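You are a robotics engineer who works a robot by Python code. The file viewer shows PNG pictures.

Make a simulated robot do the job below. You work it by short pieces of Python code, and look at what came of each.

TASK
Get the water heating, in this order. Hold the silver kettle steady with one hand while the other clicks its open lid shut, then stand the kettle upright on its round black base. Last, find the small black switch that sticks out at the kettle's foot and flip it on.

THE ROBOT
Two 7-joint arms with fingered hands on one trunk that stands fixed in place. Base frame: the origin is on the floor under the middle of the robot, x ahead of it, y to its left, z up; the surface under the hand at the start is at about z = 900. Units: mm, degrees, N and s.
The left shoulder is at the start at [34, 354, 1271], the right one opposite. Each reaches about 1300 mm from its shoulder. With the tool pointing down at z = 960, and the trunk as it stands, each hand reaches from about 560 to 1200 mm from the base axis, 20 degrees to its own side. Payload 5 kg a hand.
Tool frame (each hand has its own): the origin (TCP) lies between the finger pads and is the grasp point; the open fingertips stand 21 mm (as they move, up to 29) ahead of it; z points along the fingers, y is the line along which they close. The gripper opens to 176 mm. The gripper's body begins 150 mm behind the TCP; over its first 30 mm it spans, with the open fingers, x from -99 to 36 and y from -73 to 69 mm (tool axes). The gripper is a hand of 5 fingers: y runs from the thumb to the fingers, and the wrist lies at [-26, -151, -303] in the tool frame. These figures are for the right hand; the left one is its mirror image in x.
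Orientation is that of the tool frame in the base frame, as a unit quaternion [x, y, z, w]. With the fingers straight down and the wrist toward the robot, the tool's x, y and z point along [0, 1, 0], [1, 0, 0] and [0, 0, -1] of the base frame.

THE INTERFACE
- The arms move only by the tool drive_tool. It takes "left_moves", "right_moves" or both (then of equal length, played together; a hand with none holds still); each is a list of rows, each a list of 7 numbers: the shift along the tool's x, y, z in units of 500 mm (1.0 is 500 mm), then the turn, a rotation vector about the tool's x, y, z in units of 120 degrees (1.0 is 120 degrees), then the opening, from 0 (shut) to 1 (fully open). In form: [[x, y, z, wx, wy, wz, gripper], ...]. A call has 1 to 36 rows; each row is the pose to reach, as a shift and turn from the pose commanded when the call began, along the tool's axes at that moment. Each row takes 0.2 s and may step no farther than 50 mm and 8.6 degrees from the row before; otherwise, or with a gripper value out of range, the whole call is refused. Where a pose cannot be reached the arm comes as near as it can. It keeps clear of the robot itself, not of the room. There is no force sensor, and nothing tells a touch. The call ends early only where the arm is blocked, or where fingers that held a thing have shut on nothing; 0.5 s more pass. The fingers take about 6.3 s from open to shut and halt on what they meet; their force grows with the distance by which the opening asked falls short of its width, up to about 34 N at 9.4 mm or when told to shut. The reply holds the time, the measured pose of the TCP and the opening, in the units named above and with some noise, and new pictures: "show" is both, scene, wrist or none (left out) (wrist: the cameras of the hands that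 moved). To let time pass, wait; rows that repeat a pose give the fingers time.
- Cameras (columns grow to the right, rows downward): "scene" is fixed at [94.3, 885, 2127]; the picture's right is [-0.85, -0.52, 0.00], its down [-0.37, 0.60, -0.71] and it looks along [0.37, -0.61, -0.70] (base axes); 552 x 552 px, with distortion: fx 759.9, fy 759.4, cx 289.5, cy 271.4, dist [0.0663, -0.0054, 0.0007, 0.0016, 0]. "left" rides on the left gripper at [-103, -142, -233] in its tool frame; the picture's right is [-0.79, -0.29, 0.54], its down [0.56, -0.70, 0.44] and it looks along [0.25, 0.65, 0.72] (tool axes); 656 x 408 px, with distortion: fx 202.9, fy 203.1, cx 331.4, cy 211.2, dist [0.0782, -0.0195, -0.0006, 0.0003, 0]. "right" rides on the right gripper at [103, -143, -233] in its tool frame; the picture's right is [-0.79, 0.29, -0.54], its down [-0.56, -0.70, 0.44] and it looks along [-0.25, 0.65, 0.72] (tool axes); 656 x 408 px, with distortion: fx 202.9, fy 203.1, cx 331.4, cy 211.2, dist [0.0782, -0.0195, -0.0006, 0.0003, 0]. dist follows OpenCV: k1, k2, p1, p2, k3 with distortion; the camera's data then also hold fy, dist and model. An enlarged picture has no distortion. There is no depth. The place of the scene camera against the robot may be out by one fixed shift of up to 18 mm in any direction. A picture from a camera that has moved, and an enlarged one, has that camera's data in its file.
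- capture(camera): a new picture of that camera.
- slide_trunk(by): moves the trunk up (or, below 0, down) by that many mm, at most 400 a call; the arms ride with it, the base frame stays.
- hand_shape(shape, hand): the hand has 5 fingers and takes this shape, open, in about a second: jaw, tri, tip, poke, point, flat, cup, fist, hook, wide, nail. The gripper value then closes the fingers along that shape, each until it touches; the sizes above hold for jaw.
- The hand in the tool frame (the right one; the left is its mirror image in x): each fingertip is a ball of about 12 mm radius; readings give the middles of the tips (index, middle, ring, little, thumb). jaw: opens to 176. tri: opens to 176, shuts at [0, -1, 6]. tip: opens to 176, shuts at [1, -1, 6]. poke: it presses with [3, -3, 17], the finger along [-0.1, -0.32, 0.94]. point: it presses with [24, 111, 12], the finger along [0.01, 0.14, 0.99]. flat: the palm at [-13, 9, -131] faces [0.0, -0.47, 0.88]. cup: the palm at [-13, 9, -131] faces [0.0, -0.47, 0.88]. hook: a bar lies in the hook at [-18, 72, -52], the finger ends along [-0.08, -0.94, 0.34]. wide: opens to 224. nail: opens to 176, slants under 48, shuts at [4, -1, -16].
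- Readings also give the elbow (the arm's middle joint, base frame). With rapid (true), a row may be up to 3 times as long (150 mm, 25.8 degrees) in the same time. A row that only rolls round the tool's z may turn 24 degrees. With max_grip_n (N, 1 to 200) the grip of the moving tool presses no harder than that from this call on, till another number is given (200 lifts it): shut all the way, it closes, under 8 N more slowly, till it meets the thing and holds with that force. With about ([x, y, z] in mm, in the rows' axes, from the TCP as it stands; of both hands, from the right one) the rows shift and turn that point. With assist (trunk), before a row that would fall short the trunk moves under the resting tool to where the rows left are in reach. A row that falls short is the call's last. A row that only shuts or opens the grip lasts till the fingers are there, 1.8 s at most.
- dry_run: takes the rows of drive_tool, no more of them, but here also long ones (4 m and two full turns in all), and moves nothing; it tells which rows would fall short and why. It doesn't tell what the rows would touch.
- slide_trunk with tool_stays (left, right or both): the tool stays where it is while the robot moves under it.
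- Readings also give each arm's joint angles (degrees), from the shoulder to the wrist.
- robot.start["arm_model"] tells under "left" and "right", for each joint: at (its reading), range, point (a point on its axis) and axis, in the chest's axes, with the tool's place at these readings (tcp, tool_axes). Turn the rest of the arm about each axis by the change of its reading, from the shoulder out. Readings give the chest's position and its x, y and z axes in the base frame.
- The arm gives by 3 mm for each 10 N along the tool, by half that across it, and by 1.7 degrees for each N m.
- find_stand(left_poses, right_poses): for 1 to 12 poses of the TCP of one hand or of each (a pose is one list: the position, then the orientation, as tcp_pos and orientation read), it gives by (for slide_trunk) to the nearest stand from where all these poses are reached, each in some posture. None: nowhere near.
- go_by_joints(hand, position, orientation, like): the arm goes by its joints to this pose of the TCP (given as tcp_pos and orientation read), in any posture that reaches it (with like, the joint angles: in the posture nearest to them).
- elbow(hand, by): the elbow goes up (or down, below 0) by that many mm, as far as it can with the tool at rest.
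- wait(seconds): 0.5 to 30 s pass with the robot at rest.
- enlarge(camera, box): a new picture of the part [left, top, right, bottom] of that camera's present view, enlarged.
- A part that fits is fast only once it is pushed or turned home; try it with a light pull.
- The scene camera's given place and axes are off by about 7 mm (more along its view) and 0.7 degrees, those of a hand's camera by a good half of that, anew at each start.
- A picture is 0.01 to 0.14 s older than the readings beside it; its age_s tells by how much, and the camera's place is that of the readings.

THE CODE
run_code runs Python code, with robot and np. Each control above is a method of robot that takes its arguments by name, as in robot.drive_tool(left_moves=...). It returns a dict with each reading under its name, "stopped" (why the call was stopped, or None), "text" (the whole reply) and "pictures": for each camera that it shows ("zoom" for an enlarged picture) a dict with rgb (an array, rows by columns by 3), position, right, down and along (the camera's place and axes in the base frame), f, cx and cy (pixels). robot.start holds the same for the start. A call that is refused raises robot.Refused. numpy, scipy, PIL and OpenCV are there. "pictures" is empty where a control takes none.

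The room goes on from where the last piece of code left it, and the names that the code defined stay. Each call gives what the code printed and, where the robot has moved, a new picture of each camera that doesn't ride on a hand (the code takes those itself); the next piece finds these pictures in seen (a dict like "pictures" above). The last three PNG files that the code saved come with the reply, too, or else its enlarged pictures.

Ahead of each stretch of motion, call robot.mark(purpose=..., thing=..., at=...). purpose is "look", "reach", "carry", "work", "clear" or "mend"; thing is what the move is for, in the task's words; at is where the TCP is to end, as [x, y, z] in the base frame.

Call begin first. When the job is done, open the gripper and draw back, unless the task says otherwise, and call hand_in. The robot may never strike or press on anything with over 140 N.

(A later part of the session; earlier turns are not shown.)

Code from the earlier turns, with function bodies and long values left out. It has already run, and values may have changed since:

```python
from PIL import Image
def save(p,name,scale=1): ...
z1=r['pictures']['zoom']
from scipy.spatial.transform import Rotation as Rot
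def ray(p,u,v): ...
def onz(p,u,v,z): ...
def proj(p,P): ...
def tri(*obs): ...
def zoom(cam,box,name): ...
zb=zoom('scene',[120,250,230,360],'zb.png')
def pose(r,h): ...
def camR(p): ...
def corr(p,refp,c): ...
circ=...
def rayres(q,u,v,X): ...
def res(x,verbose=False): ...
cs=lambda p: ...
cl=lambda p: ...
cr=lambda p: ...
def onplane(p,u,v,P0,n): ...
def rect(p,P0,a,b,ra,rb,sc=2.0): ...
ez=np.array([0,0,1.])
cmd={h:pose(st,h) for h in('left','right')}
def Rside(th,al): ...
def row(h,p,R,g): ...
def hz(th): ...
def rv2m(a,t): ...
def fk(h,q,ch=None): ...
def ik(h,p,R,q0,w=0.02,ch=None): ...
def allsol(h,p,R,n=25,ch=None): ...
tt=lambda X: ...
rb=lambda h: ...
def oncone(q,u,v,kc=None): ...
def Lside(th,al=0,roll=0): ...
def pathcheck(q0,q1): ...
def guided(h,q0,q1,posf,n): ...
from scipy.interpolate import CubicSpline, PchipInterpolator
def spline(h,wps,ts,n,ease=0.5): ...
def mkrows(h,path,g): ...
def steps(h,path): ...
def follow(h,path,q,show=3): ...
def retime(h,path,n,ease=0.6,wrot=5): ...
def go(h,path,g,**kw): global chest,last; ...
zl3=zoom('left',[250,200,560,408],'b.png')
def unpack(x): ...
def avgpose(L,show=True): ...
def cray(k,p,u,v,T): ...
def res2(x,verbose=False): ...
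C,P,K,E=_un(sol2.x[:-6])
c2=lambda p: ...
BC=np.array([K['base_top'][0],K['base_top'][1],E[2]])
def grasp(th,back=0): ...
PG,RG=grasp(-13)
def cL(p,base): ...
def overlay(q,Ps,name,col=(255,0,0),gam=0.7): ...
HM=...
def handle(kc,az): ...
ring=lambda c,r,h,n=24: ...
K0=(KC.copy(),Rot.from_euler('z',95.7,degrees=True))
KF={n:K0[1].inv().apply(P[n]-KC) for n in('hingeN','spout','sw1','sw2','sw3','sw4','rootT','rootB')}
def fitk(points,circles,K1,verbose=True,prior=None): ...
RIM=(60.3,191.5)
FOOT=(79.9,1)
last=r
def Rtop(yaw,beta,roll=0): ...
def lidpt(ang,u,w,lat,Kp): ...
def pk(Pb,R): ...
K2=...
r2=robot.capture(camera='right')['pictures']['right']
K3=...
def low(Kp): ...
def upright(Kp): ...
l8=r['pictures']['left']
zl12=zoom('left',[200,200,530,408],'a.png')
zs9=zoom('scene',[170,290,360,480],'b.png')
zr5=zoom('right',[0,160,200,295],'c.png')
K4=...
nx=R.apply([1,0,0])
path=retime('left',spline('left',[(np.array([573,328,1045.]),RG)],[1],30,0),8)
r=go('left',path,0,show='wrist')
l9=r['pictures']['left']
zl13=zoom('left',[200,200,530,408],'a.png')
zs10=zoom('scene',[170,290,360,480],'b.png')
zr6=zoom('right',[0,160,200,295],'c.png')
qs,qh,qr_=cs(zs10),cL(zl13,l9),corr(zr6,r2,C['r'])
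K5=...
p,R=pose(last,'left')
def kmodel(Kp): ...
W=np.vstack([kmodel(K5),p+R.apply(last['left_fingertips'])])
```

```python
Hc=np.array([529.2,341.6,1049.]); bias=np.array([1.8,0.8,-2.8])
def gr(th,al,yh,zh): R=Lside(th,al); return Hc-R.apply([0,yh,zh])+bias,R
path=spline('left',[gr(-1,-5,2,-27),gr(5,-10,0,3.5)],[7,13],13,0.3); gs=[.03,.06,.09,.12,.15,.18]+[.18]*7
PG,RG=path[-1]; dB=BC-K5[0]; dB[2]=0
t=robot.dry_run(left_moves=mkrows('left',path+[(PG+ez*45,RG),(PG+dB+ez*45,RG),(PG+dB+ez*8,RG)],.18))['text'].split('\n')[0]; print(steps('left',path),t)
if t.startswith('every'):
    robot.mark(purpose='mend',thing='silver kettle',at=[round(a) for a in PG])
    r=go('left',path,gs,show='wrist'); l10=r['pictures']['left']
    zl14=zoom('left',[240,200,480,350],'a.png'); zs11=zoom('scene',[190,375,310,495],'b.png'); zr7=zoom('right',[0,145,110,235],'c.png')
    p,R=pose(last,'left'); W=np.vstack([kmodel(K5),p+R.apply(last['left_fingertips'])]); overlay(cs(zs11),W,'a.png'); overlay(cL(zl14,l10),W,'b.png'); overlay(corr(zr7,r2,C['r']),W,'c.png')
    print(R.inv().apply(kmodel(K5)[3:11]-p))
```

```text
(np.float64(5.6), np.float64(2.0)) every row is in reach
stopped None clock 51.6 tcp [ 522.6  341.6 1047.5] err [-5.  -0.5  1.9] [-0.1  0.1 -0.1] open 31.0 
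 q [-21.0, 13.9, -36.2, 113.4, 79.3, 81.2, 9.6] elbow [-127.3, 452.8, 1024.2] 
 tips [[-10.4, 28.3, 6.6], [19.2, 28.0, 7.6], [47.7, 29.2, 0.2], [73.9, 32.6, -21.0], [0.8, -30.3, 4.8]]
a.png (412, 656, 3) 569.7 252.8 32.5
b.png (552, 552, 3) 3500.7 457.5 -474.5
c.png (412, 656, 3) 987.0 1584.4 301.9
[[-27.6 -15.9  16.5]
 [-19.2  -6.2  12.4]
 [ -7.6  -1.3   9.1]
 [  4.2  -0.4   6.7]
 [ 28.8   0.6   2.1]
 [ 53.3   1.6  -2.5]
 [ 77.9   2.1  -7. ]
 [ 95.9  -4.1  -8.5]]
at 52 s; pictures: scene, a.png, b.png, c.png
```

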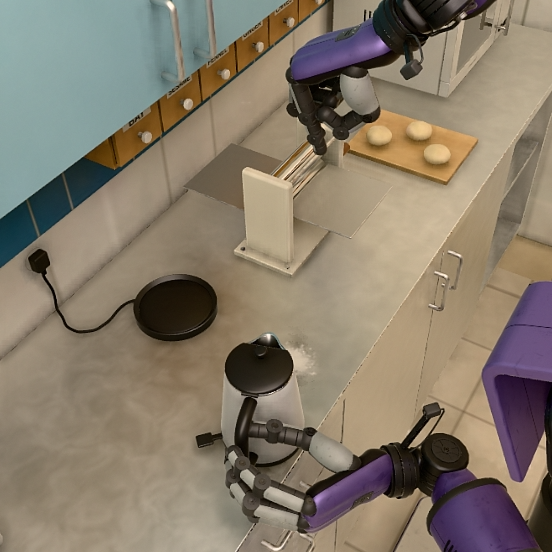

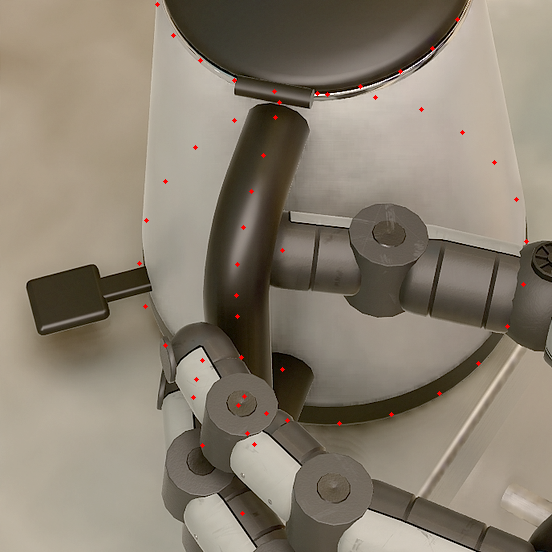

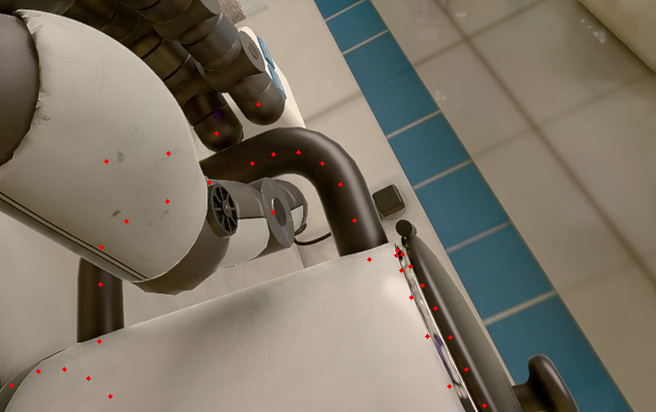

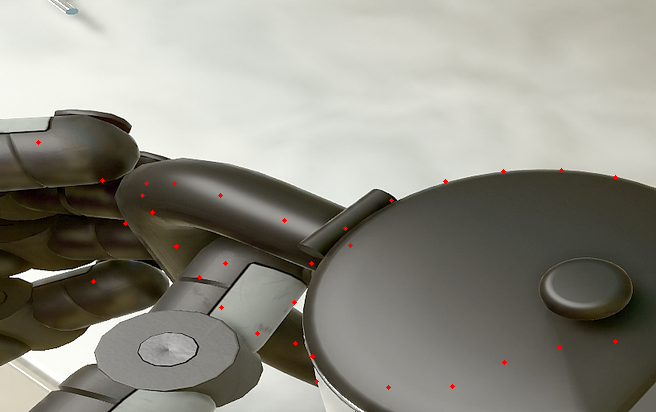

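```python
P0=PG.copy(); PG=PG+np.array([4.5,0.8,1.5])
robot.mark(purpose='mend',thing='silver kettle',at=[round(a) for a in PG])
r=go('left',[((P0+PG)/2,RG)]+[(PG,RG)]*4,[0.18,0.16,0.11,0.05,0],show='wrist'); l11=r['pictures']['left']
zl15=zoom('left',[240,200,480,350],'a.png'); zs12=zoom('scene',[190,375,310,495],'b.png')
p,R=pose(last,'left'); W=np.vstack([kmodel(K5),p+R.apply(last['left_fingertips'])]); overlay(cs(zs12),W,'a.png'); overlay(cL(zl15,l11),W,'b.png')
print(R.inv().apply(kmodel(K5)[3:11]-p))
```

```text
stopped None clock 53.5 tcp [ 531.4  341.3 1049.6] err [-0.7 -1.6  2.5] [ 0.5  0.1 -0.2] open 23.2 
 q [-20.4, 13.8, -36.0, 113.1, 79.3, 80.9, 9.1] elbow [-121.2, 451.1, 1025.0] 
 tips [[-9.5, 20.3, 6.0], [19.1, 21.4, 5.0], [48.0, 21.6, 0.5], [75.8, 23.7, -20.8], [0.0, -20.6, 4.2]]
a.png (412, 656, 3) 569.7 252.8 32.5
b.png (552, 552, 3) 3500.7 457.5 -474.5
[[-27.2 -14.6   7.5]
 [-18.7  -5.    3.5]
 [ -7.   -0.2   0.1]
 [  4.8   0.6  -2.2]
 [ 29.3   1.4  -6.9]
 [ 53.9   2.1 -11.5]
 [ 78.5   2.4 -16. ]
 [ 96.5  -4.1 -17.5]]
at 54 s; pictures: scene, a.png, b.png
```

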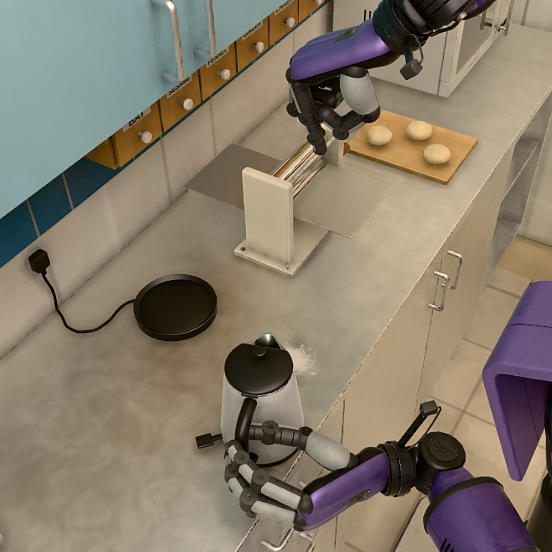

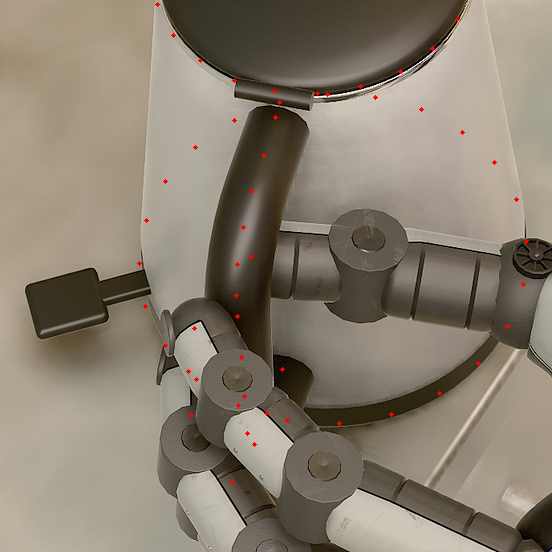

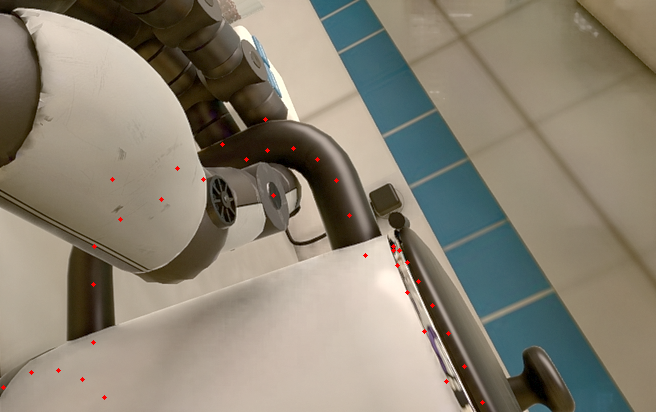

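```python
robot.mark(purpose='carry',thing='silver kettle',at=[round(a) for a in PG+dB+ez*12])
r=go('left',[(PG+ez*d,RG) for d in(1,4,8,12,15)],0,show='wrist'); l12=r['pictures']['left']
zl16=zoom('left',[200,200,530,408],'a.png'); zs13=zoom('scene',[170,290,360,480],'b.png'); zr8=zoom('right',[0,160,200,295],'c.png')
```

```text
stopped None clock 55.2 tcp [ 530.1  340.5 1064.2] err [-2.  -2.4  2.1] [ 0.5  0.3 -0.3] open 22.2 
 q [-20.8, 13.9, -35.9, 115.2, 79.5, 80.3, 7.2] elbow [-127.4, 452.3, 1022.4] 
 tips [[-9.7, 19.7, 6.4], [18.3, 22.2, 5.1], [49.0, 24.2, 0.4], [74.4, 27.5, -20.9], [2.1, -22.0, 4.0]]
a.png (412, 656, 3) 420.9 265.1 23.5
b.png (552, 552, 3) 2209.9 347.1 -53.0
c.png (412, 656, 3) 640.7 1016.0 156.3
at 55 s; pictures: scene, a.png, b.png, c.png
```

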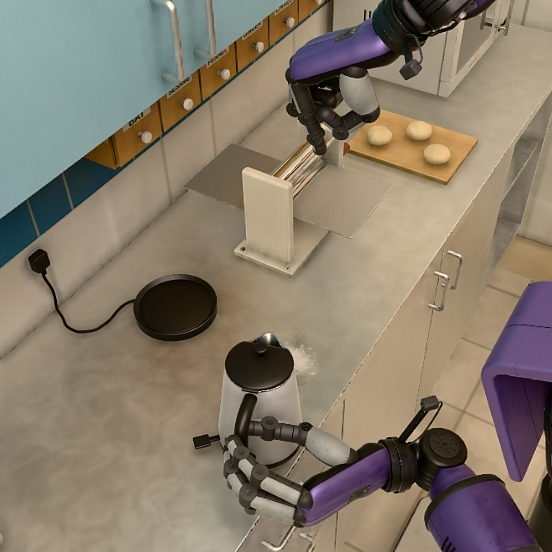

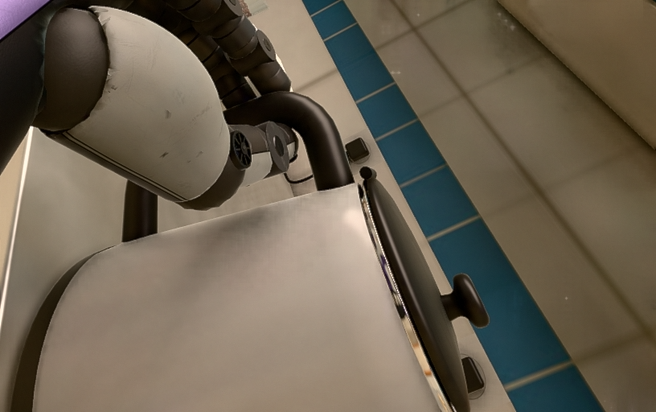

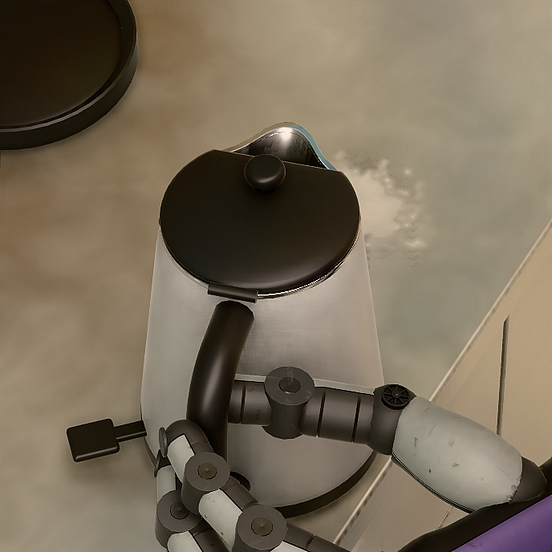

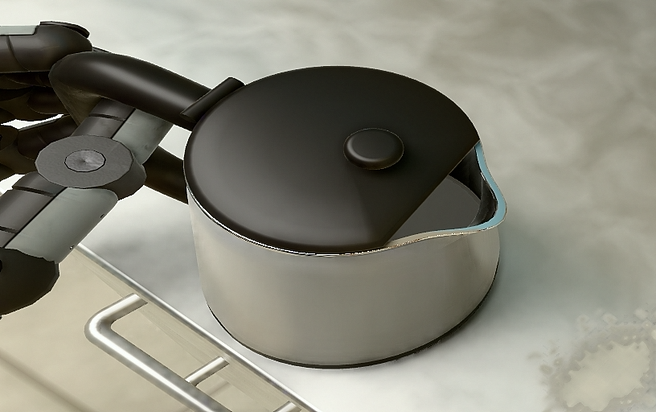

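```python
qs,qh,qr_=cs(zs13),cL(zl16,l12),corr(zr8,r2,C['r'])
K6=fitk([('hingeN',qs,256,298),('hingeN',qh,366,174),('hingeF',qs,209,289),('knob',qs,265,172),('knob',qh,471,300),('knob',qr_,374,148),('sw1',qs,67,429),('sw2',qs,74,458),('rootB',qh,140,237),('rootT',qh,336,187),('spout',qr_,500,220)],
 [(RIM,qs,[(285,296),(325,279),(354,247)]),(RIM,qr_,[(187,185),(220,227),(280,252),(340,256)]),(RIM,qh,[(362,205),(381,265),(405,330)]),(FOOT,qs,[(290,516),(335,498),(370,462)]),(FOOT,qh,[(13,395),(25,335),(50,290)]),(FOOT,qr_,[(240,343),(290,365),(350,368),(410,355),(465,321),(498,280)])],K5)
p,R=pose(last,'left'); print(low(K6)); print(R.inv().apply(kmodel(K6)[5:10]-p))
```

```text
res [-1.7  0.5 -1.1 -0.3  0.7  0.5 -0.   0.2 -0.1 -0.6 -2.9  1.7 -0.1  1.
 -1.6  6.3  0.4  1.9  0.2 -0.8  0.5 -0.5 -0.7  0.1 -1.9  1.1 -1.8  0.1
 -0.8 -1.6  1.2  0.5  0.5  2.9  2.6  1.8 -2.7 -0.9  0.8  1.4 -1.2 -1.6
 -1.2  0.6  0.4 -0.6 -2.9  0.3  1.2 -2.2 -0.7 -0.1  1.1  0.9  3.7]
foot [569.5 233.5 905.6] lean to x,y (deg) [ 0.7 -3.7] handle az 110.3
(array([583.7, 154.9, 900.4]), np.float64(910.802948537901))
[[ -6.3   0.2  -0.8]
 [  5.4   1.8  -3.2]
 [ 29.9   4.2  -7.8]
 [ 54.3   6.5 -12.5]
 [ 78.8   8.4 -17. ]]
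at 55 s; pictures: none, as the robot has not moved
```

```python
def turnlift(rv,d,ss):
    p0,R0=cmd['left']; return [(p0+np.array(d)*s,Rot.from_rotvec(np.array(rv)*s)*R0) for s in ss]
rv=upright(K6).as_rotvec(); rv=rv/np.linalg.norm(rv)*np.radians(7)
r=go('left',turnlift(rv,[3,0,8],(.1,.3,.55,.8,1)),0,show='wrist'); l13=r['pictures']['left']
zl17=zoom('left',[200,200,530,408],'a.png'); zs14=zoom('scene',[170,290,360,480],'b.png'); zr9=zoom('right',[0,160,200,295],'c.png')
```

```text
stopped None clock 56.7 tcp [ 533.   340.8 1072.6] err [-2.1 -2.1  2.5] [ 1.3  0.7 -0.1] open 21.4 
 q [-20.8, 12.2, -35.6, 117.3, 82.4, 79.8, 8.8] elbow [-127.9, 438.6, 1022.4] 
 tips [[-9.8, 17.9, 4.8], [18.3, 22.2, 5.1], [49.1, 24.4, 0.8], [75.1, 29.8, -21.1], [2.8, -22.4, 3.4]]
a.png (412, 656, 3) 420.9 265.1 23.5
b.png (552, 552, 3) 2209.9 347.1 -53.0
c.png (412, 656, 3) 640.7 1016.0 156.3
at 57 s; pictures: scene, a.png, b.png, c.png
```

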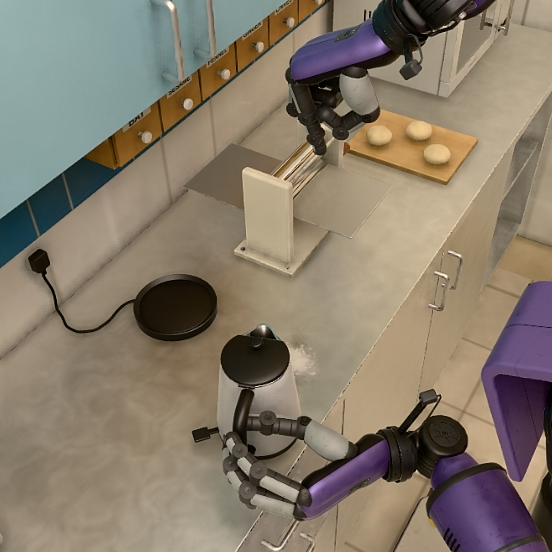

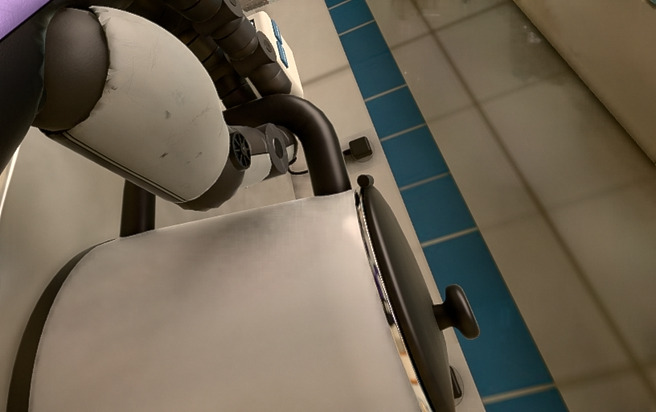

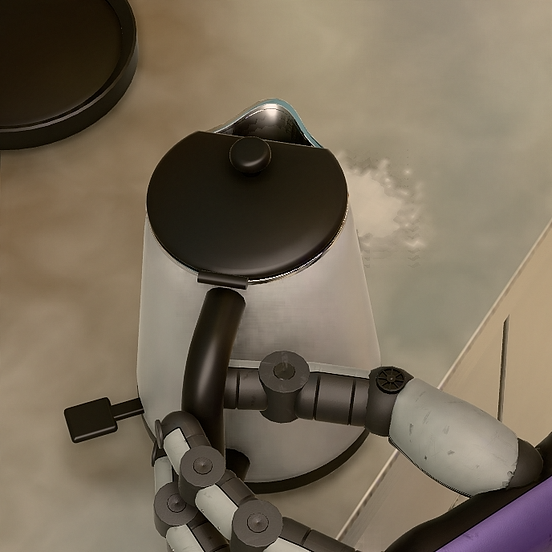

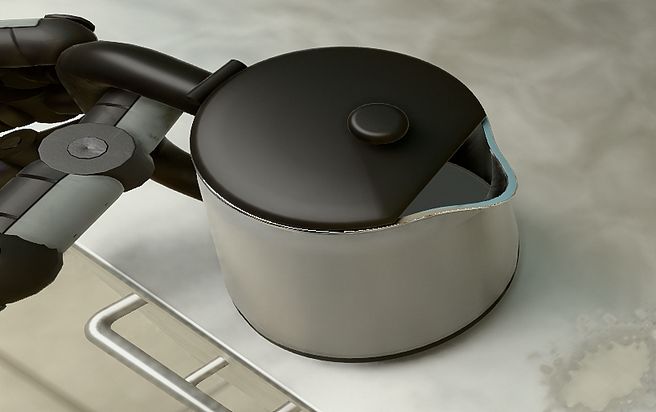

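```python
qs,qh,qr_=cs(zs14),cL(zl17,l13),corr(zr9,r2,C['r'])
K7=fitk([('hingeN',qs,247,285),('hingeN',qh,364,181),('hingeF',qs,199,278),('knob',qs,250,154),('knob',qh,462,311),('knob',qr_,378,123),('sw1',qs,65,410),('sw2',qs,73,439),('rootB',qh,137,233),('rootT',qh,332,192),('spout',qr_,512,194)],
 [(RIM,qs,[(275,281),(315,262),(342,231)]),(RIM,qr_,[(193,163),(226,205),(286,229),(346,233)]),(RIM,qh,[(357,210),(374,272),(397,340)]),(FOOT,qs,[(270,493),(315,481),(355,452)]),(FOOT,qh,[(8,395),(22,330),(48,284)]),(FOOT,qr_,[(255,333),(305,357),(365,362),(425,350),(480,318),(516,270)])],K6)
p,R=pose(last,'left'); print(low(K7)); print(R.inv().apply(kmodel(K7)[5:10]-p))
zrb2=zoom('right',[210,175,320,245],'a.png')
overlay(corr(zrb2,r2,C['r']),np.vstack([ring(BC,90.5,21.2),ring(BC,79.3,15.4)]),'a.png')
```

```text
res [-1.   0.5 -0.7 -0.3  0.6 -0.3  0.3  0.2  0.   0.4 -1.9  1.5 -0.1  0.1
 -2.2  5.9  0.5  2.   0.6 -0.9  0.7  0.2 -0.6  0.4 -1.2  0.3 -1.4  0.4
 -2.1 -2.2  0.7  1.6  0.8  2.3  2.2  2.  -2.7 -0.9  0.4  0.9 -0.3 -1.6
 -2.   0.5  0.7  0.4 -2.9 -0.2  0.4 -1.6 -1.1 -0.4  0.4  0.1  1.6]
foot [577.7 223.4 918.6] lean to x,y (deg) [ 0.3 -0. ] handle az 111.8
(array([657.5, 218.8, 918.2]), np.float64(918.972436839212))
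[[ -3.2  -1.6  -0.4]
 [  8.4   0.5  -2.9]
 [ 32.7   3.9  -7.6]
 [ 57.    7.3 -12.4]
 [ 81.4  10.2 -17.1]]
a.png (412, 656, 3) 1196.5 711.1 212.6
at 57 s; pictures: a.png
```

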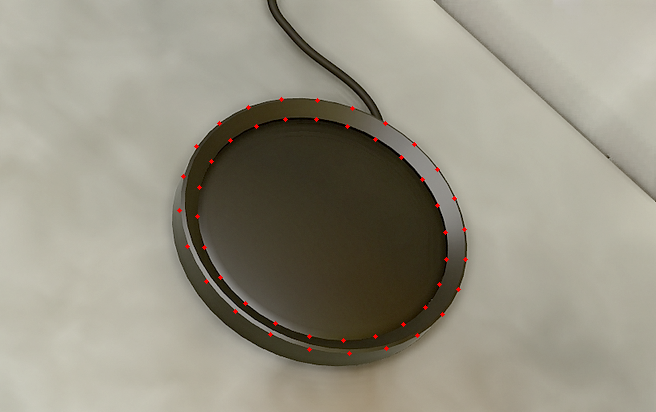

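```python
p0,R0=cmd['left']; d=np.r_[BC[:2]-K7[0][:2],0]
n=22; s=np.arange(1,n+1)/n; e=3*s*s-2*s**3
zf_=PchipInterpolator([0,.35,.78,1],[0,24,24,11])
path=[(p0+d*a+ez*zf_(b),R0) for a,b in zip(e,s)]
t=robot.dry_run(left_moves=mkrows('left',path,0))['text'].split('\n')[0]; print(steps('left',path),t)
if t.startswith('every'):
    robot.mark(purpose='carry',thing='silver kettle',at=[round(a) for a in p0+d-ez*10])
    r=go('left',path,0,show='wrist'); l14=r['pictures']['left']
    zl18=zoom('left',[180,200,510,408],'a.png'); zs15=zoom('scene',[85,190,265,370],'b.png'); zr10=zoom('right',[170,115,370,245],'c.png')
```

```text
(np.float64(24.9), np.float64(0.0)) every row is in reach
stopped None clock 61.7 tcp [ 857.3  173.7 1083.6] err [-3.2 -1.8  2.5] [0.8 0.4 0.1] open 21.3 
 q [24.9, 0.4, -50.8, 76.0, 103.9, 91.6, 9.7] elbow [249.1, 328.7, 1049.5] 
 tips [[-9.6, 16.6, 5.2], [18.7, 21.8, 5.9], [49.2, 27.7, 1.6], [73.9, 32.9, -20.4], [7.3, -23.6, 3.5]]
a.png (412, 656, 3) 420.0 302.7 23.8
b.png (552, 552, 3) 2331.1 626.0 249.7
c.png (412, 656, 3) 653.3 515.9 303.5
at 62 s; pictures: scene, a.png, b.png, c.png
```

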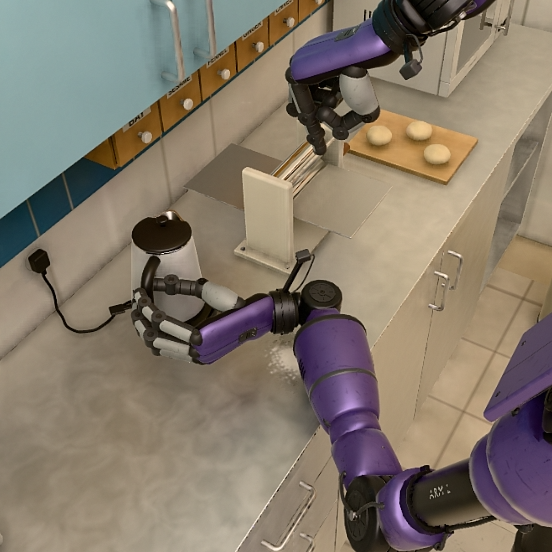

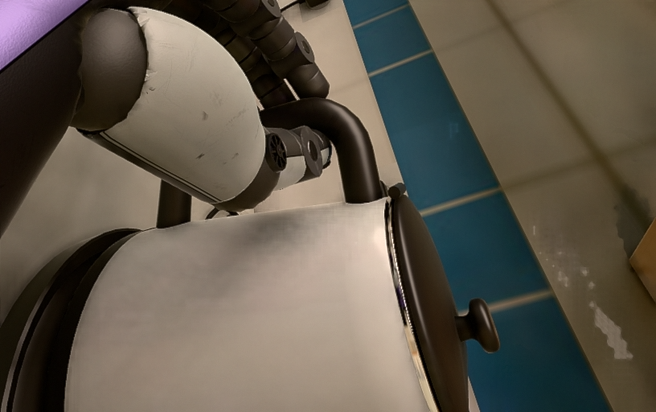

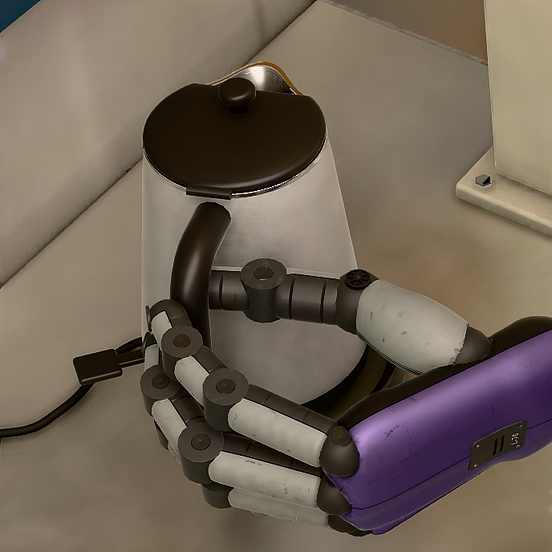

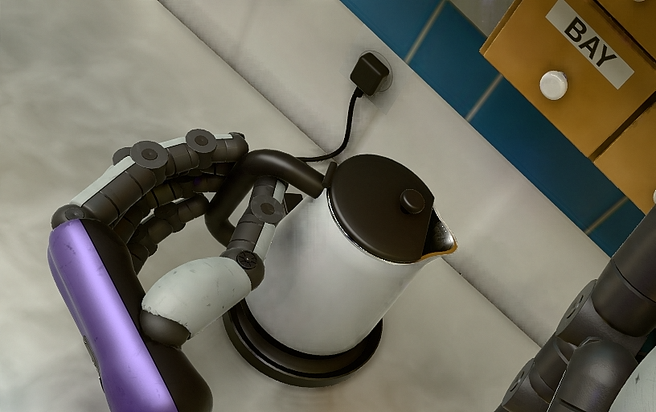

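```python
qs,qh,qr_=cs(zs15),cL(zl18,l14),corr(zr10,r2,C['r'])
BAND=(79.9,9)
K8=fitk([('hingeN',qs,231,196),('hingeN',qh,395,191),('hingeF',qs,187,192),('knob',qs,237,92),('knob',qh,484,325),('knob',qr_,412,201),('sw1',qs,74,359),('sw2',qs,80,382),('rootB',qh,174,225),('rootT',qh,363,200),('spout',qr_,453,248)],
 [(RIM,qs,[(260,194),(295,178),(321,153)]),(RIM,qr_,[(328,208),(345,237),(375,257),(400,264)]),(RIM,qh,[(386,230),(396,290),(412,355)]),(FOOT,qh,[(51,390),(60,330),(82,280)]),(BAND,qr_,[(262,330),(290,349),(320,355),(350,350),(375,328)]),(BAND,qs,[(320,397),(345,380),(362,356)]),(BAND,qh,[(65,400),(75,330),(100,272)])],(K7[0]+d,K7[1]))
p,R=pose(last,'left'); print(low(K8),BC); print(R.inv().apply(kmodel(K8)[5:10]-p))
W=np.vstack([kmodel(K8),ring(BC,90.5,21.2)]); overlay(qs,W,'a.png'); overlay(qh,W,'b.png'); overlay(qr_,W,'c.png')
```

```text
res [-0.7  0.4 -0.9 -0.5  1.2 -0.3 -0.1  0.3 -0.3  0.1 -1.7  1.5  0.1 -1.1
 -0.7  5.  -2.2  5.2 -0.2 -1.7  0.9 -1.6 -2.2  0.2 -1.7 -0.3 -2.4  0.6
 -2.3 -1.4  0.  -3.3  0.1  0.9 -0.2 -0.  -1.7  0.3  0.4  2.1 -0.5 -0.8
 -0.6 -3.8 -0.4  2.  -0.6 -0.3 -0.6  1.3  4.5 -1.1 -0.4 -0.6 -5.6 -3.
 -0.1]
foot [912.2  66.4 925.1] lean to x,y (deg) [-1.1 -3.1] handle az 114.7
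(array([884.4,  -8.5, 920.6]), np.float64(929.6193243069459)) [903.1  55.9 896.3]
[[ -3.1  -2.5   0.2]
 [  8.4   0.3  -2. ]
 [ 32.6   5.2  -6.1]
 [ 56.8  10.1 -10.3]
 [ 81.1  14.5 -14.3]]
at 62 s; pictures: a.png, b.png, c.png
```

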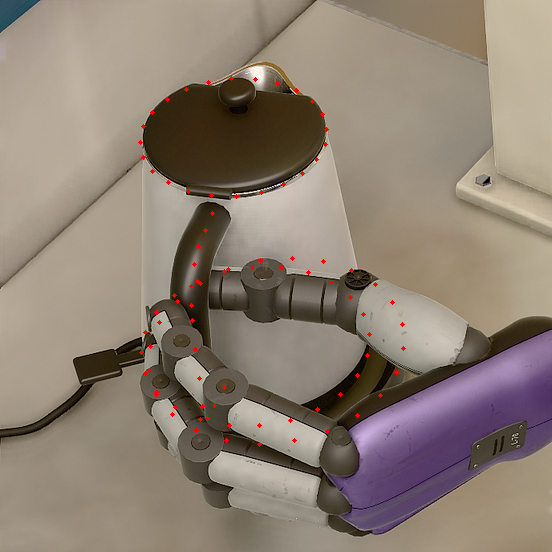

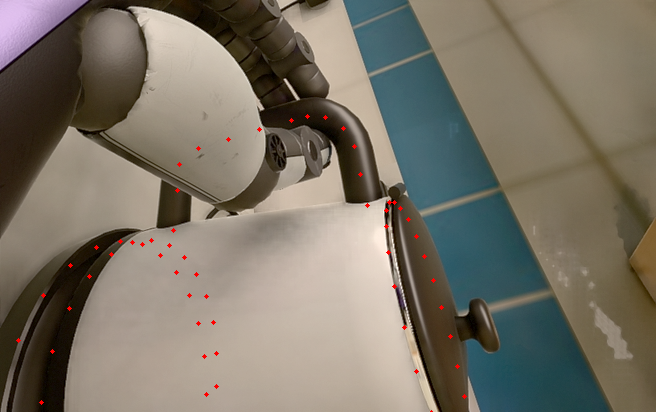

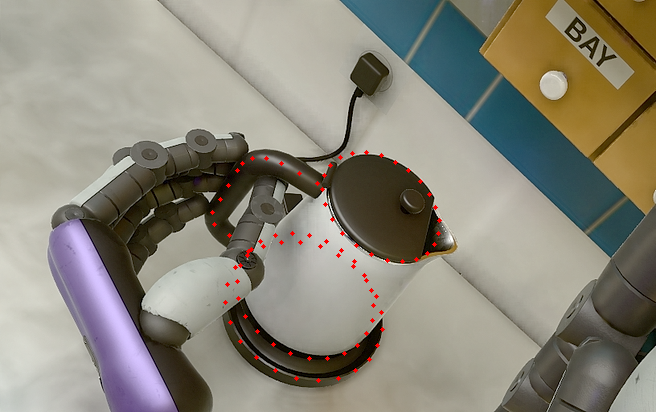

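```python
def kmove(Kp,target,ss,gain=1.0):
    p0,R0=cmd['left']; rv=upright(Kp).as_rotvec()*gain
    return [(Kp[0]+Rot.from_rotvec(rv*s).apply(p0-Kp[0])+(np.array(target)-Kp[0])*s,Rot.from_rotvec(rv*s)*R0) for s in ss]
path=kmove(K8,[904.5,55.9,920],(.12,.35,.62,.86,1)); print(steps('left',path),path[-1][0])
r=go('left',path,0,show='wrist'); l15=r['pictures']['left']
zl19=zoom('left',[130,215,430,408],'a.png'); zs16=zoom('scene',[85,190,265,370],'b.png'); zr11=zoom('right',[195,155,345,250],'c.png')
```

```text
(np.float64(3.1), np.float64(0.9)) [ 855.7  173.2 1070.9]
stopped None clock 64.0 tcp [ 853.   172.1 1074.8] err [-2.7 -1.1  3.9] [-0.1  0.   0.1] open 22.5 
 q [23.9, -0.6, -49.5, 77.2, 105.3, 91.3, 10.8] elbow [242.8, 319.3, 1044.8] 
 tips [[-9.9, 17.5, 4.4], [18.7, 21.8, 5.9], [47.9, 29.3, 1.2], [73.6, 36.1, -20.2], [7.3, -23.6, 3.5]]
a.png (412, 656, 3) 456.4 433.9 -8.5
b.png (552, 552, 3) 2331.1 626.0 249.7
c.png (412, 656, 3) 884.4 587.0 243.1
at 64 s; pictures: scene, a.png, b.png, c.png
```

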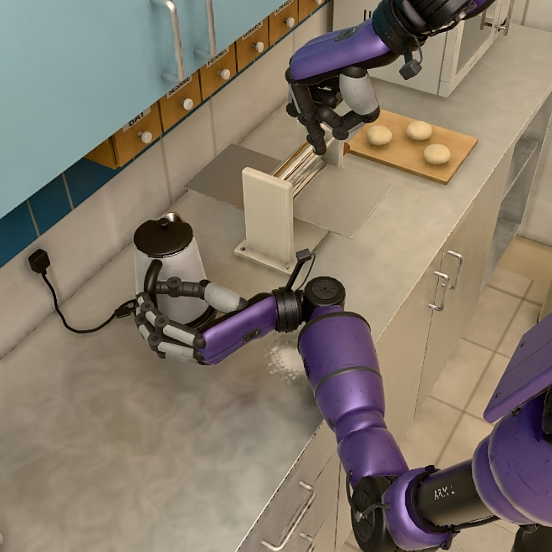

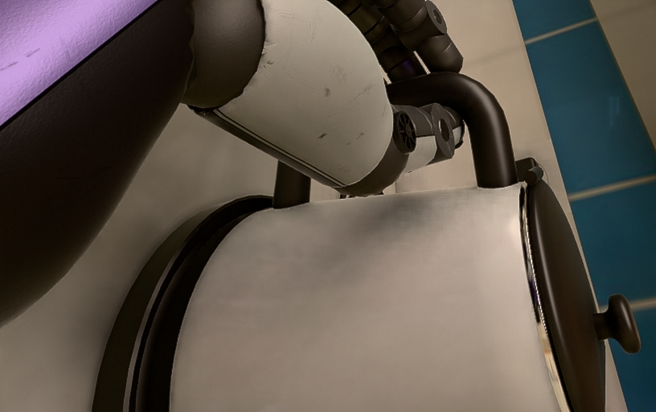

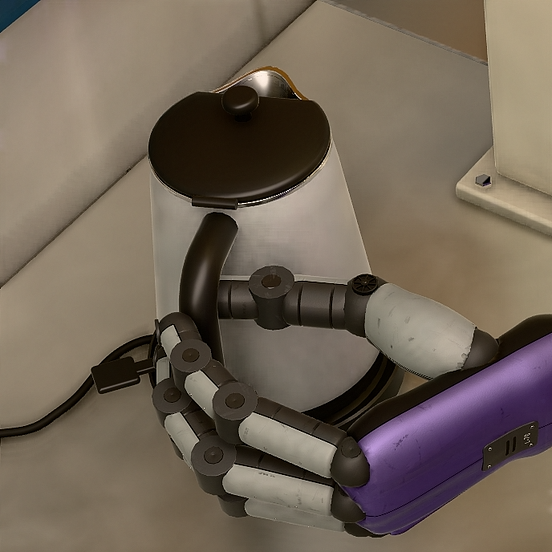

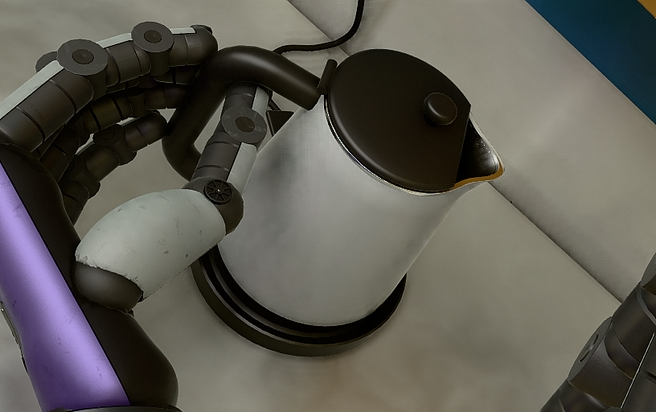

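```python
from scipy.ndimage import map_coordinates, gaussian_filter
def bandpts(q,Kp,azs):
    g=gaussian_filter(np.asarray(q['rgb']).astype(float).mean(2),0.8); L=[];H=[]
    for a in azs:
        hs=np.arange(-6,30,0.2); a0=np.degrees(np.arctan2(*Kp[1].apply([1,0,0])[1::-1])); W=Kp[0]+Kp[1].apply(hz(a-a0)*79.9+hs[:,None]*ez); uv=proj(q,W)
        v=map_coordinates(g,[uv[:,1],uv[:,0]],order=1); i=np.argmax(np.gradient(v)); L.append(tuple(uv[i])); H.append(hs[i])
    print(np.array(H)); return L
bandpts(cs(z1),K0,range(105,190,15)); bandpts(c2(zl3),K0,range(135,180,12)); bandpts(corr(zr6,r2,C['r']),K5,range(200,290,15)); bandpts(cL(zl13,l9),K5,range(125,180,12));bandpts(cs(zs10),K5,range(125,165,12))
print('now')
qs,qh,qr_=cs(zs16),cL(zl19,l15),corr(zr11,r2,C['r']); Kg=(np.array([903,58,921.]),Rot.from_euler('z',114,degrees=True))
Ls=bandpts(qs,Kg,range(150,205,9)); Lh=bandpts(qh,Kg,range(130,185,9)); Lr=bandpts(qr_,Kg,range(130,240,15))
K9=fitk([('hingeN',qs,237,207),('hingeN',qh,533,175),('hingeF',qs,193,202),('knob',qs,241,99),('knob',qh,624,323),('knob',qr_,440,108),('sw1',qs,92,368),('sw2',qs,98,392),('rootB',qh,291,205),('rootT',qh,497,185),('spout',qr_,499,171)],
 [(RIM,qs,[(265,203),(300,186),(325,161)]),(RIM,qr_,[(325,110),(346,157),(385,184),(425,196)]),(BAND,qs,Ls),(BAND,qh,Lh),(BAND,qr_,Lr)],Kg)
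print(low(K9))
W=np.vstack([K9[0]+K9[1].apply(ring(np.zeros(3),80,9)),ring(BC,90.5,21.2,48)]); overlay(qs,W,'a.png',gam=.5); overlay(qh,W,'b.png',gam=.5); overlay(qr_,W,'c.png',gam=.5)
```

```text
[15.4 15.8 15.4 15.  15.6 16.4]
[16.2 16.4  2.8 -6. ]
[21.8 17.6 14.2 12.  10.4 10.6]
[10.  13.2 15.4 16.2  2.2]
[13.2 12.8 12.6 12.2]
now
[13.  13.2 13.  13.8 13.2 13.4  0.6]
[ 5.6  8.2 10.2 11.6 12.8 13.4 14.6]
[16.2 19.8 19.2 18.6 17.4 16.  15.8 16.2]
res [-1.2  0.1 -1.  -0.5  0.8 -1.   0.5  0.9 -0.3  1.1 -1.6  2.3  0.2 -2.5
 -0.7  4.  -0.1  4.3  0.9 -3.1  2.6 -1.  -3.7  1.5 -0.6 -2.6 -2.2  1.
 -3.5 -1.  -0.2 -1.5 -0.2  1.   0.1  0.4 -3.6 -0.2 -0.4  1.6 -1.5 -1.3
 -0.6 -0.4  0.6  1.4  5.6  2.4  1.8  0.9  0.  -0.9 -1.5 -2.4 -0.3 -2.
 -2.4 -2.5 -2.1 -1.3 -0.9 -0.6]
foot [907.1  59.3 919.1] lean to x,y (deg) [-0.4 -0.9] handle az 115.6
(array([880.5, -16.1, 917.7]), np.float64(920.4432643743055))
at 64 s; pictures: a.png, b.png, c.png
```

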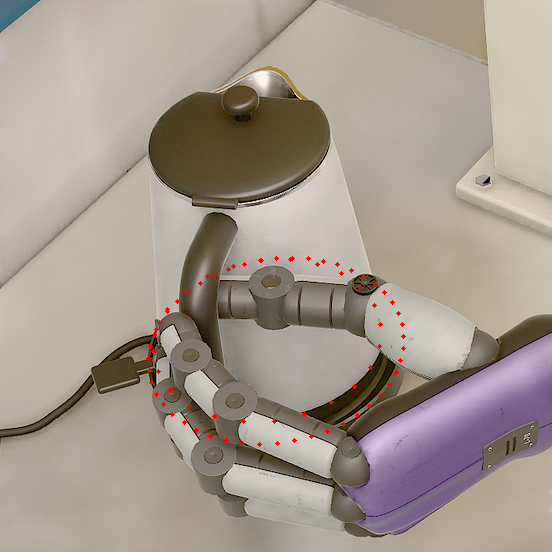

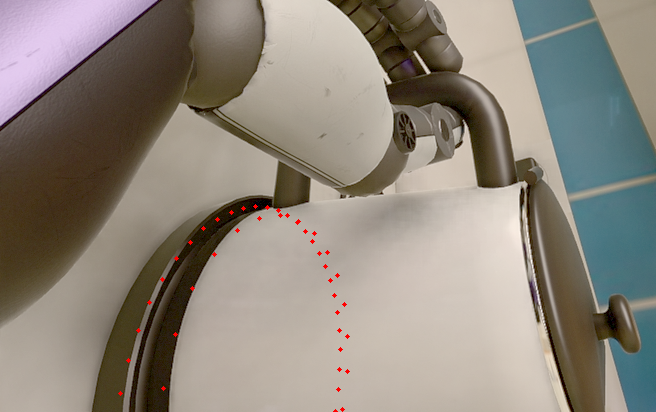

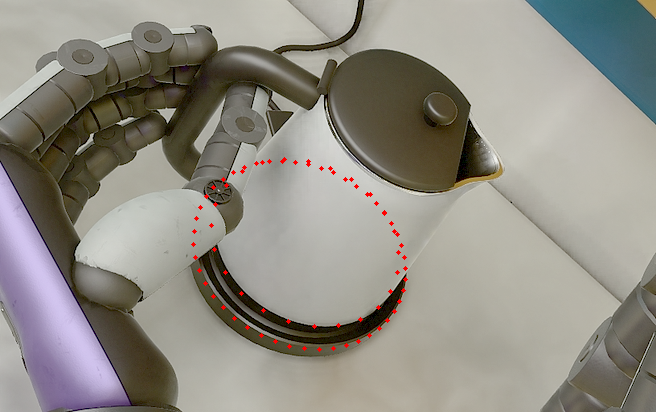

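```python
BAND=(78,10.5)
K9=fitk([('hingeN',qs,237,207),('hingeN',qh,533,175),('hingeF',qs,193,202),('knob',qs,241,99),('knob',qh,624,323),('sw1',qs,92,368),('sw2',qs,98,392),('rootB',qh,291,205),('rootT',qh,497,185)],
 [(RIM,qs,[(265,203),(300,186),(325,161)]),(RIM,qr_,[(325,110),(346,157),(385,184),(425,196)]),(BAND,qs,Ls[:-1]),(BAND,qh,Lh),(BAND,qr_,Lr)],Kg)
obs=[((90.5,21.2),qh,[(127,400),(133,345),(152,290),(185,238),(225,207)]),((90.7,0),qh,[(92,405),(105,345),(133,280),(175,230)]),((90.5,21.2),qr_,[(205,283),(240,321),(290,342),(340,342),(385,320)]),((90.7,0),qr_,[(195,280),(225,324),(280,353),(330,355)]),((90.5,21.2),qs,[(345,427),(380,402),(397,375)]),((90.5,21.2),cs(zb),circ['base_top'][0][2])]
Bf=fitk([],obs,(BC,Rot.identity()))
```

```text
res [-1.   0.  -0.7 -0.3  0.6 -0.5  0.8  1.  -0.1  1.5 -1.3  2.4  0.1 -2.1
 -0.4  1.3 -0.5  1.3 -0.7 -1.3  0.3 -0.4 -1.3 -1.2  1.1 -3.5 -0.5  0.8
  0.1  0.3 -3.9 -0.3 -0.4  1.7 -0.8 -0.7 -0.2 -0.3  0.6  1.2  2.8  2.2
  1.3  0.5 -0.3 -0.8 -1.7  0.  -1.8 -2.3 -2.4 -1.8 -0.9 -0.4  0.3]
foot [903.9  59.3 918.7] lean to x,y (deg) [ 0.5 -0.8] handle az 115.2
res [-1.8  0.5  1.3  1.4  0.  -1.5 -0.6  0.5  0.5 -1.5 -0.7 -1.  -0.8  1.9
 -4.9 -2.6 -0.7  1.1  2.8  3.4  1.9 -0.7  0.4 -0.3 -0.3 -0.5  0.3 -0.4
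 -1.5 -0.5  0.3 -0.   0.1  0.5]
foot [899.8  59.4 901.2] lean to x,y (deg) [0.3 0.4] handle az -3.9
at 64 s; pictures: none, as the robot has not moved
```

```python
p0,R0=cmd['left']; ax=np.cross(ez,hz(115-180))
path=[(p0+np.array(d),Rot.from_rotvec(ax*np.radians(a))*R0) for d,a in[([-1.5,-1,-1],0),([-3,-2,-3],0),([-3,-2,-6],0),([-3,-2,-8],1.2),([-3,-2,-9.5],3),([-3,-2,-10],4.5)]]
robot.mark(purpose='carry',thing='silver kettle',at=[round(a) for a in path[-1][0]])
r=go('left',path,0,show='wrist'); l16=r['pictures']['left']
zl20=zoom('left',[130,215,430,408],'a.png'); zs17=zoom('scene',[85,190,265,370],'b.png'); zr12=zoom('right',[195,155,345,250],'c.png')
for z,n in((zl20,'a'),(zs17,'b'),(zr12,'c')): Image.fromarray((255*(np.asarray(z['rgb'])/255.)**.55).astype(np.uint8)).save(n+'.png')
```

```text
stopped None clock 65.6 tcp [ 851.2  169.6 1068.1] err [-1.5 -1.6  7.2] [-1.1 -1.2 -0.1] open 22.6 
 q [24.3, 0.1, -51.3, 76.0, 105.0, 92.1, 9.9] elbow [248.3, 323.8, 1046.8] 
 tips [[-10.0, 17.9, 5.1], [18.7, 21.8, 5.9], [47.8, 26.2, -0.3], [74.6, 31.3, -22.8], [4.2, -23.8, 4.0]]
a.png (412, 656, 3) 456.4 433.9 -8.5
b.png (552, 552, 3) 2331.1 626.0 249.7
c.png (412, 656, 3) 884.4 587.0 243.1
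at 66 s; pictures: scene, a.png, b.png, c.png
```

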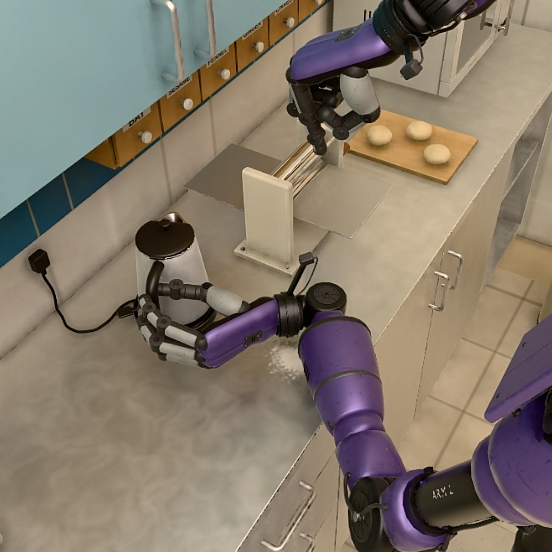

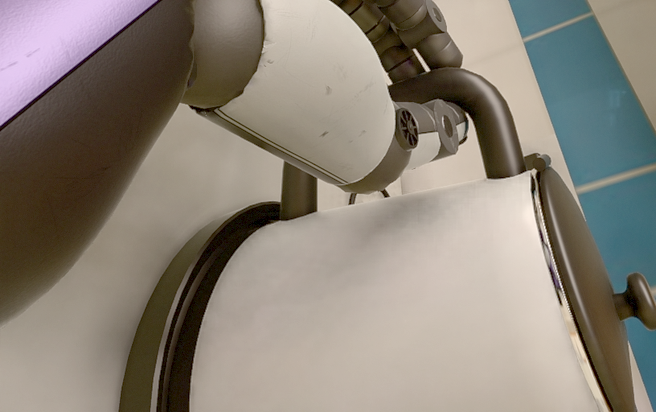

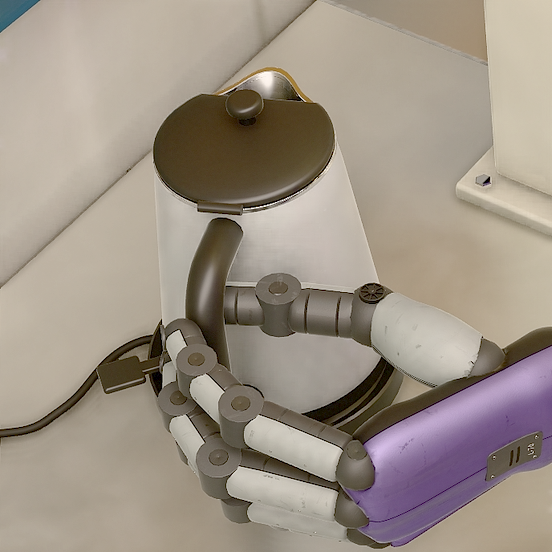

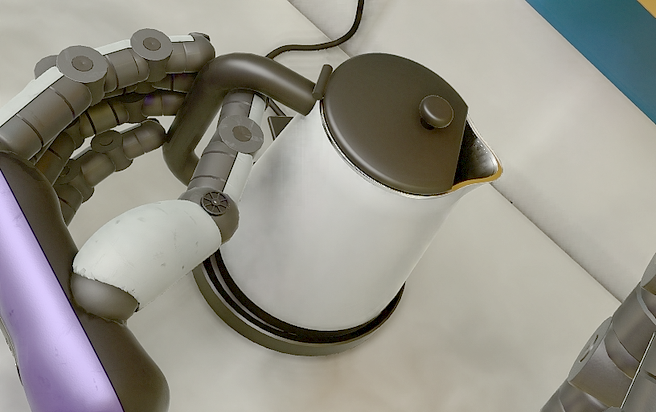

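```python
qs,qh,qr_=cs(zs17),cL(zl20,l16),corr(zr12,r2,C['r']); Kg=(np.array([901,57,916.]),Rot.from_euler('z',114,degrees=True))
Ls=bandpts(qs,Kg,range(150,198,9)); Lh=bandpts(qh,Kg,range(130,185,9)); Lr=bandpts(qr_,Kg,range(145,240,15))
K10=fitk([('hingeN',qs,242,212),('hingeN',qh,540,163),('hingeF',qs,198,207),('knob',qs,244,103),('knob',qh,643,300),('sw1',qs,97,369),('sw2',qs,103,392),('rootB',qh,299,216),('rootT',qh,507,176)],
 [(RIM,qs,[(270,207),(305,190),(330,164)]),(RIM,qr_,[(321,114),(342,160),(381,187),(421,199)]),(BAND,qs,Ls),(BAND,qh,Lh),(BAND,qr_,Lr)],Kg)
print(low(K10))
p,R=pose(last,'left'); print(R.inv().apply(kmodel(K10)[1:11]-p))
```

```text
[17.6 17.8 17.2 17.6 17.4 16.8]
[12.6 14.8 16.8 17.2 18.2 18.4 19. ]
[ 6.4 21.2 18.4 16.  13.8 11.4  9.4]
res [-0.8  0.3 -0.8 -0.2  0.2 -0.6  0.9  1.2 -0.2  1.  -0.6  1.3  0.  -1.1
 -1.9  0.2 -0.6  0.5 -0.9 -0.7 -0.2 -0.6 -0.6 -1.1  0.8 -2.5 -0.7  0.2
 -0.3 -0.1 -3.1  0.9  1.2  3.3 -1.5 -1.5 -0.9 -0.9 -0.4  0.2  3.   1.8
  0.2 -0.7 -1.9 -2.4 -3.1  4.9 -1.4 -0.9 -0.   0.8  1.7  2.1]
foot [901.7  55.5 917.6] lean to x,y (deg) [-0.1  0.3] handle az 114.9
(array([868. , 128.1, 917.1]), np.float64(917.9904647335578))
[[-21.5 -45.1  16.2]
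 [-25.7 -29.4  11.1]
 [-24.3 -16.9   6.4]
 [-17.1  -6.5   1.8]
 [ -6.1  -0.4  -1.6]
 [  5.5   1.9  -3.7]
 [ 29.9   5.7  -7.9]
 [ 54.3   9.5 -12. ]
 [ 78.8  12.9 -16. ]
 [ 97.5   8.9 -16.7]]
at 66 s; pictures: none, as the robot has not moved
```

```python
def bz(cam,box,name,g=.5):
    z=robot.enlarge(camera=cam,box=box)['pictures']['zoom']; Image.fromarray((255*(np.asarray(z['rgb'])/255.)**g).astype(np.uint8)).save(name); return z
zr13=bz('right',[230,190,300,242],'a.png'); zs18=bz('scene',[128,262,224,358],'b.png'); zl21=bz('left',[160,295,290,408],'c.png')
```

```text
at 66 s; pictures: a.png, b.png, c.png
```

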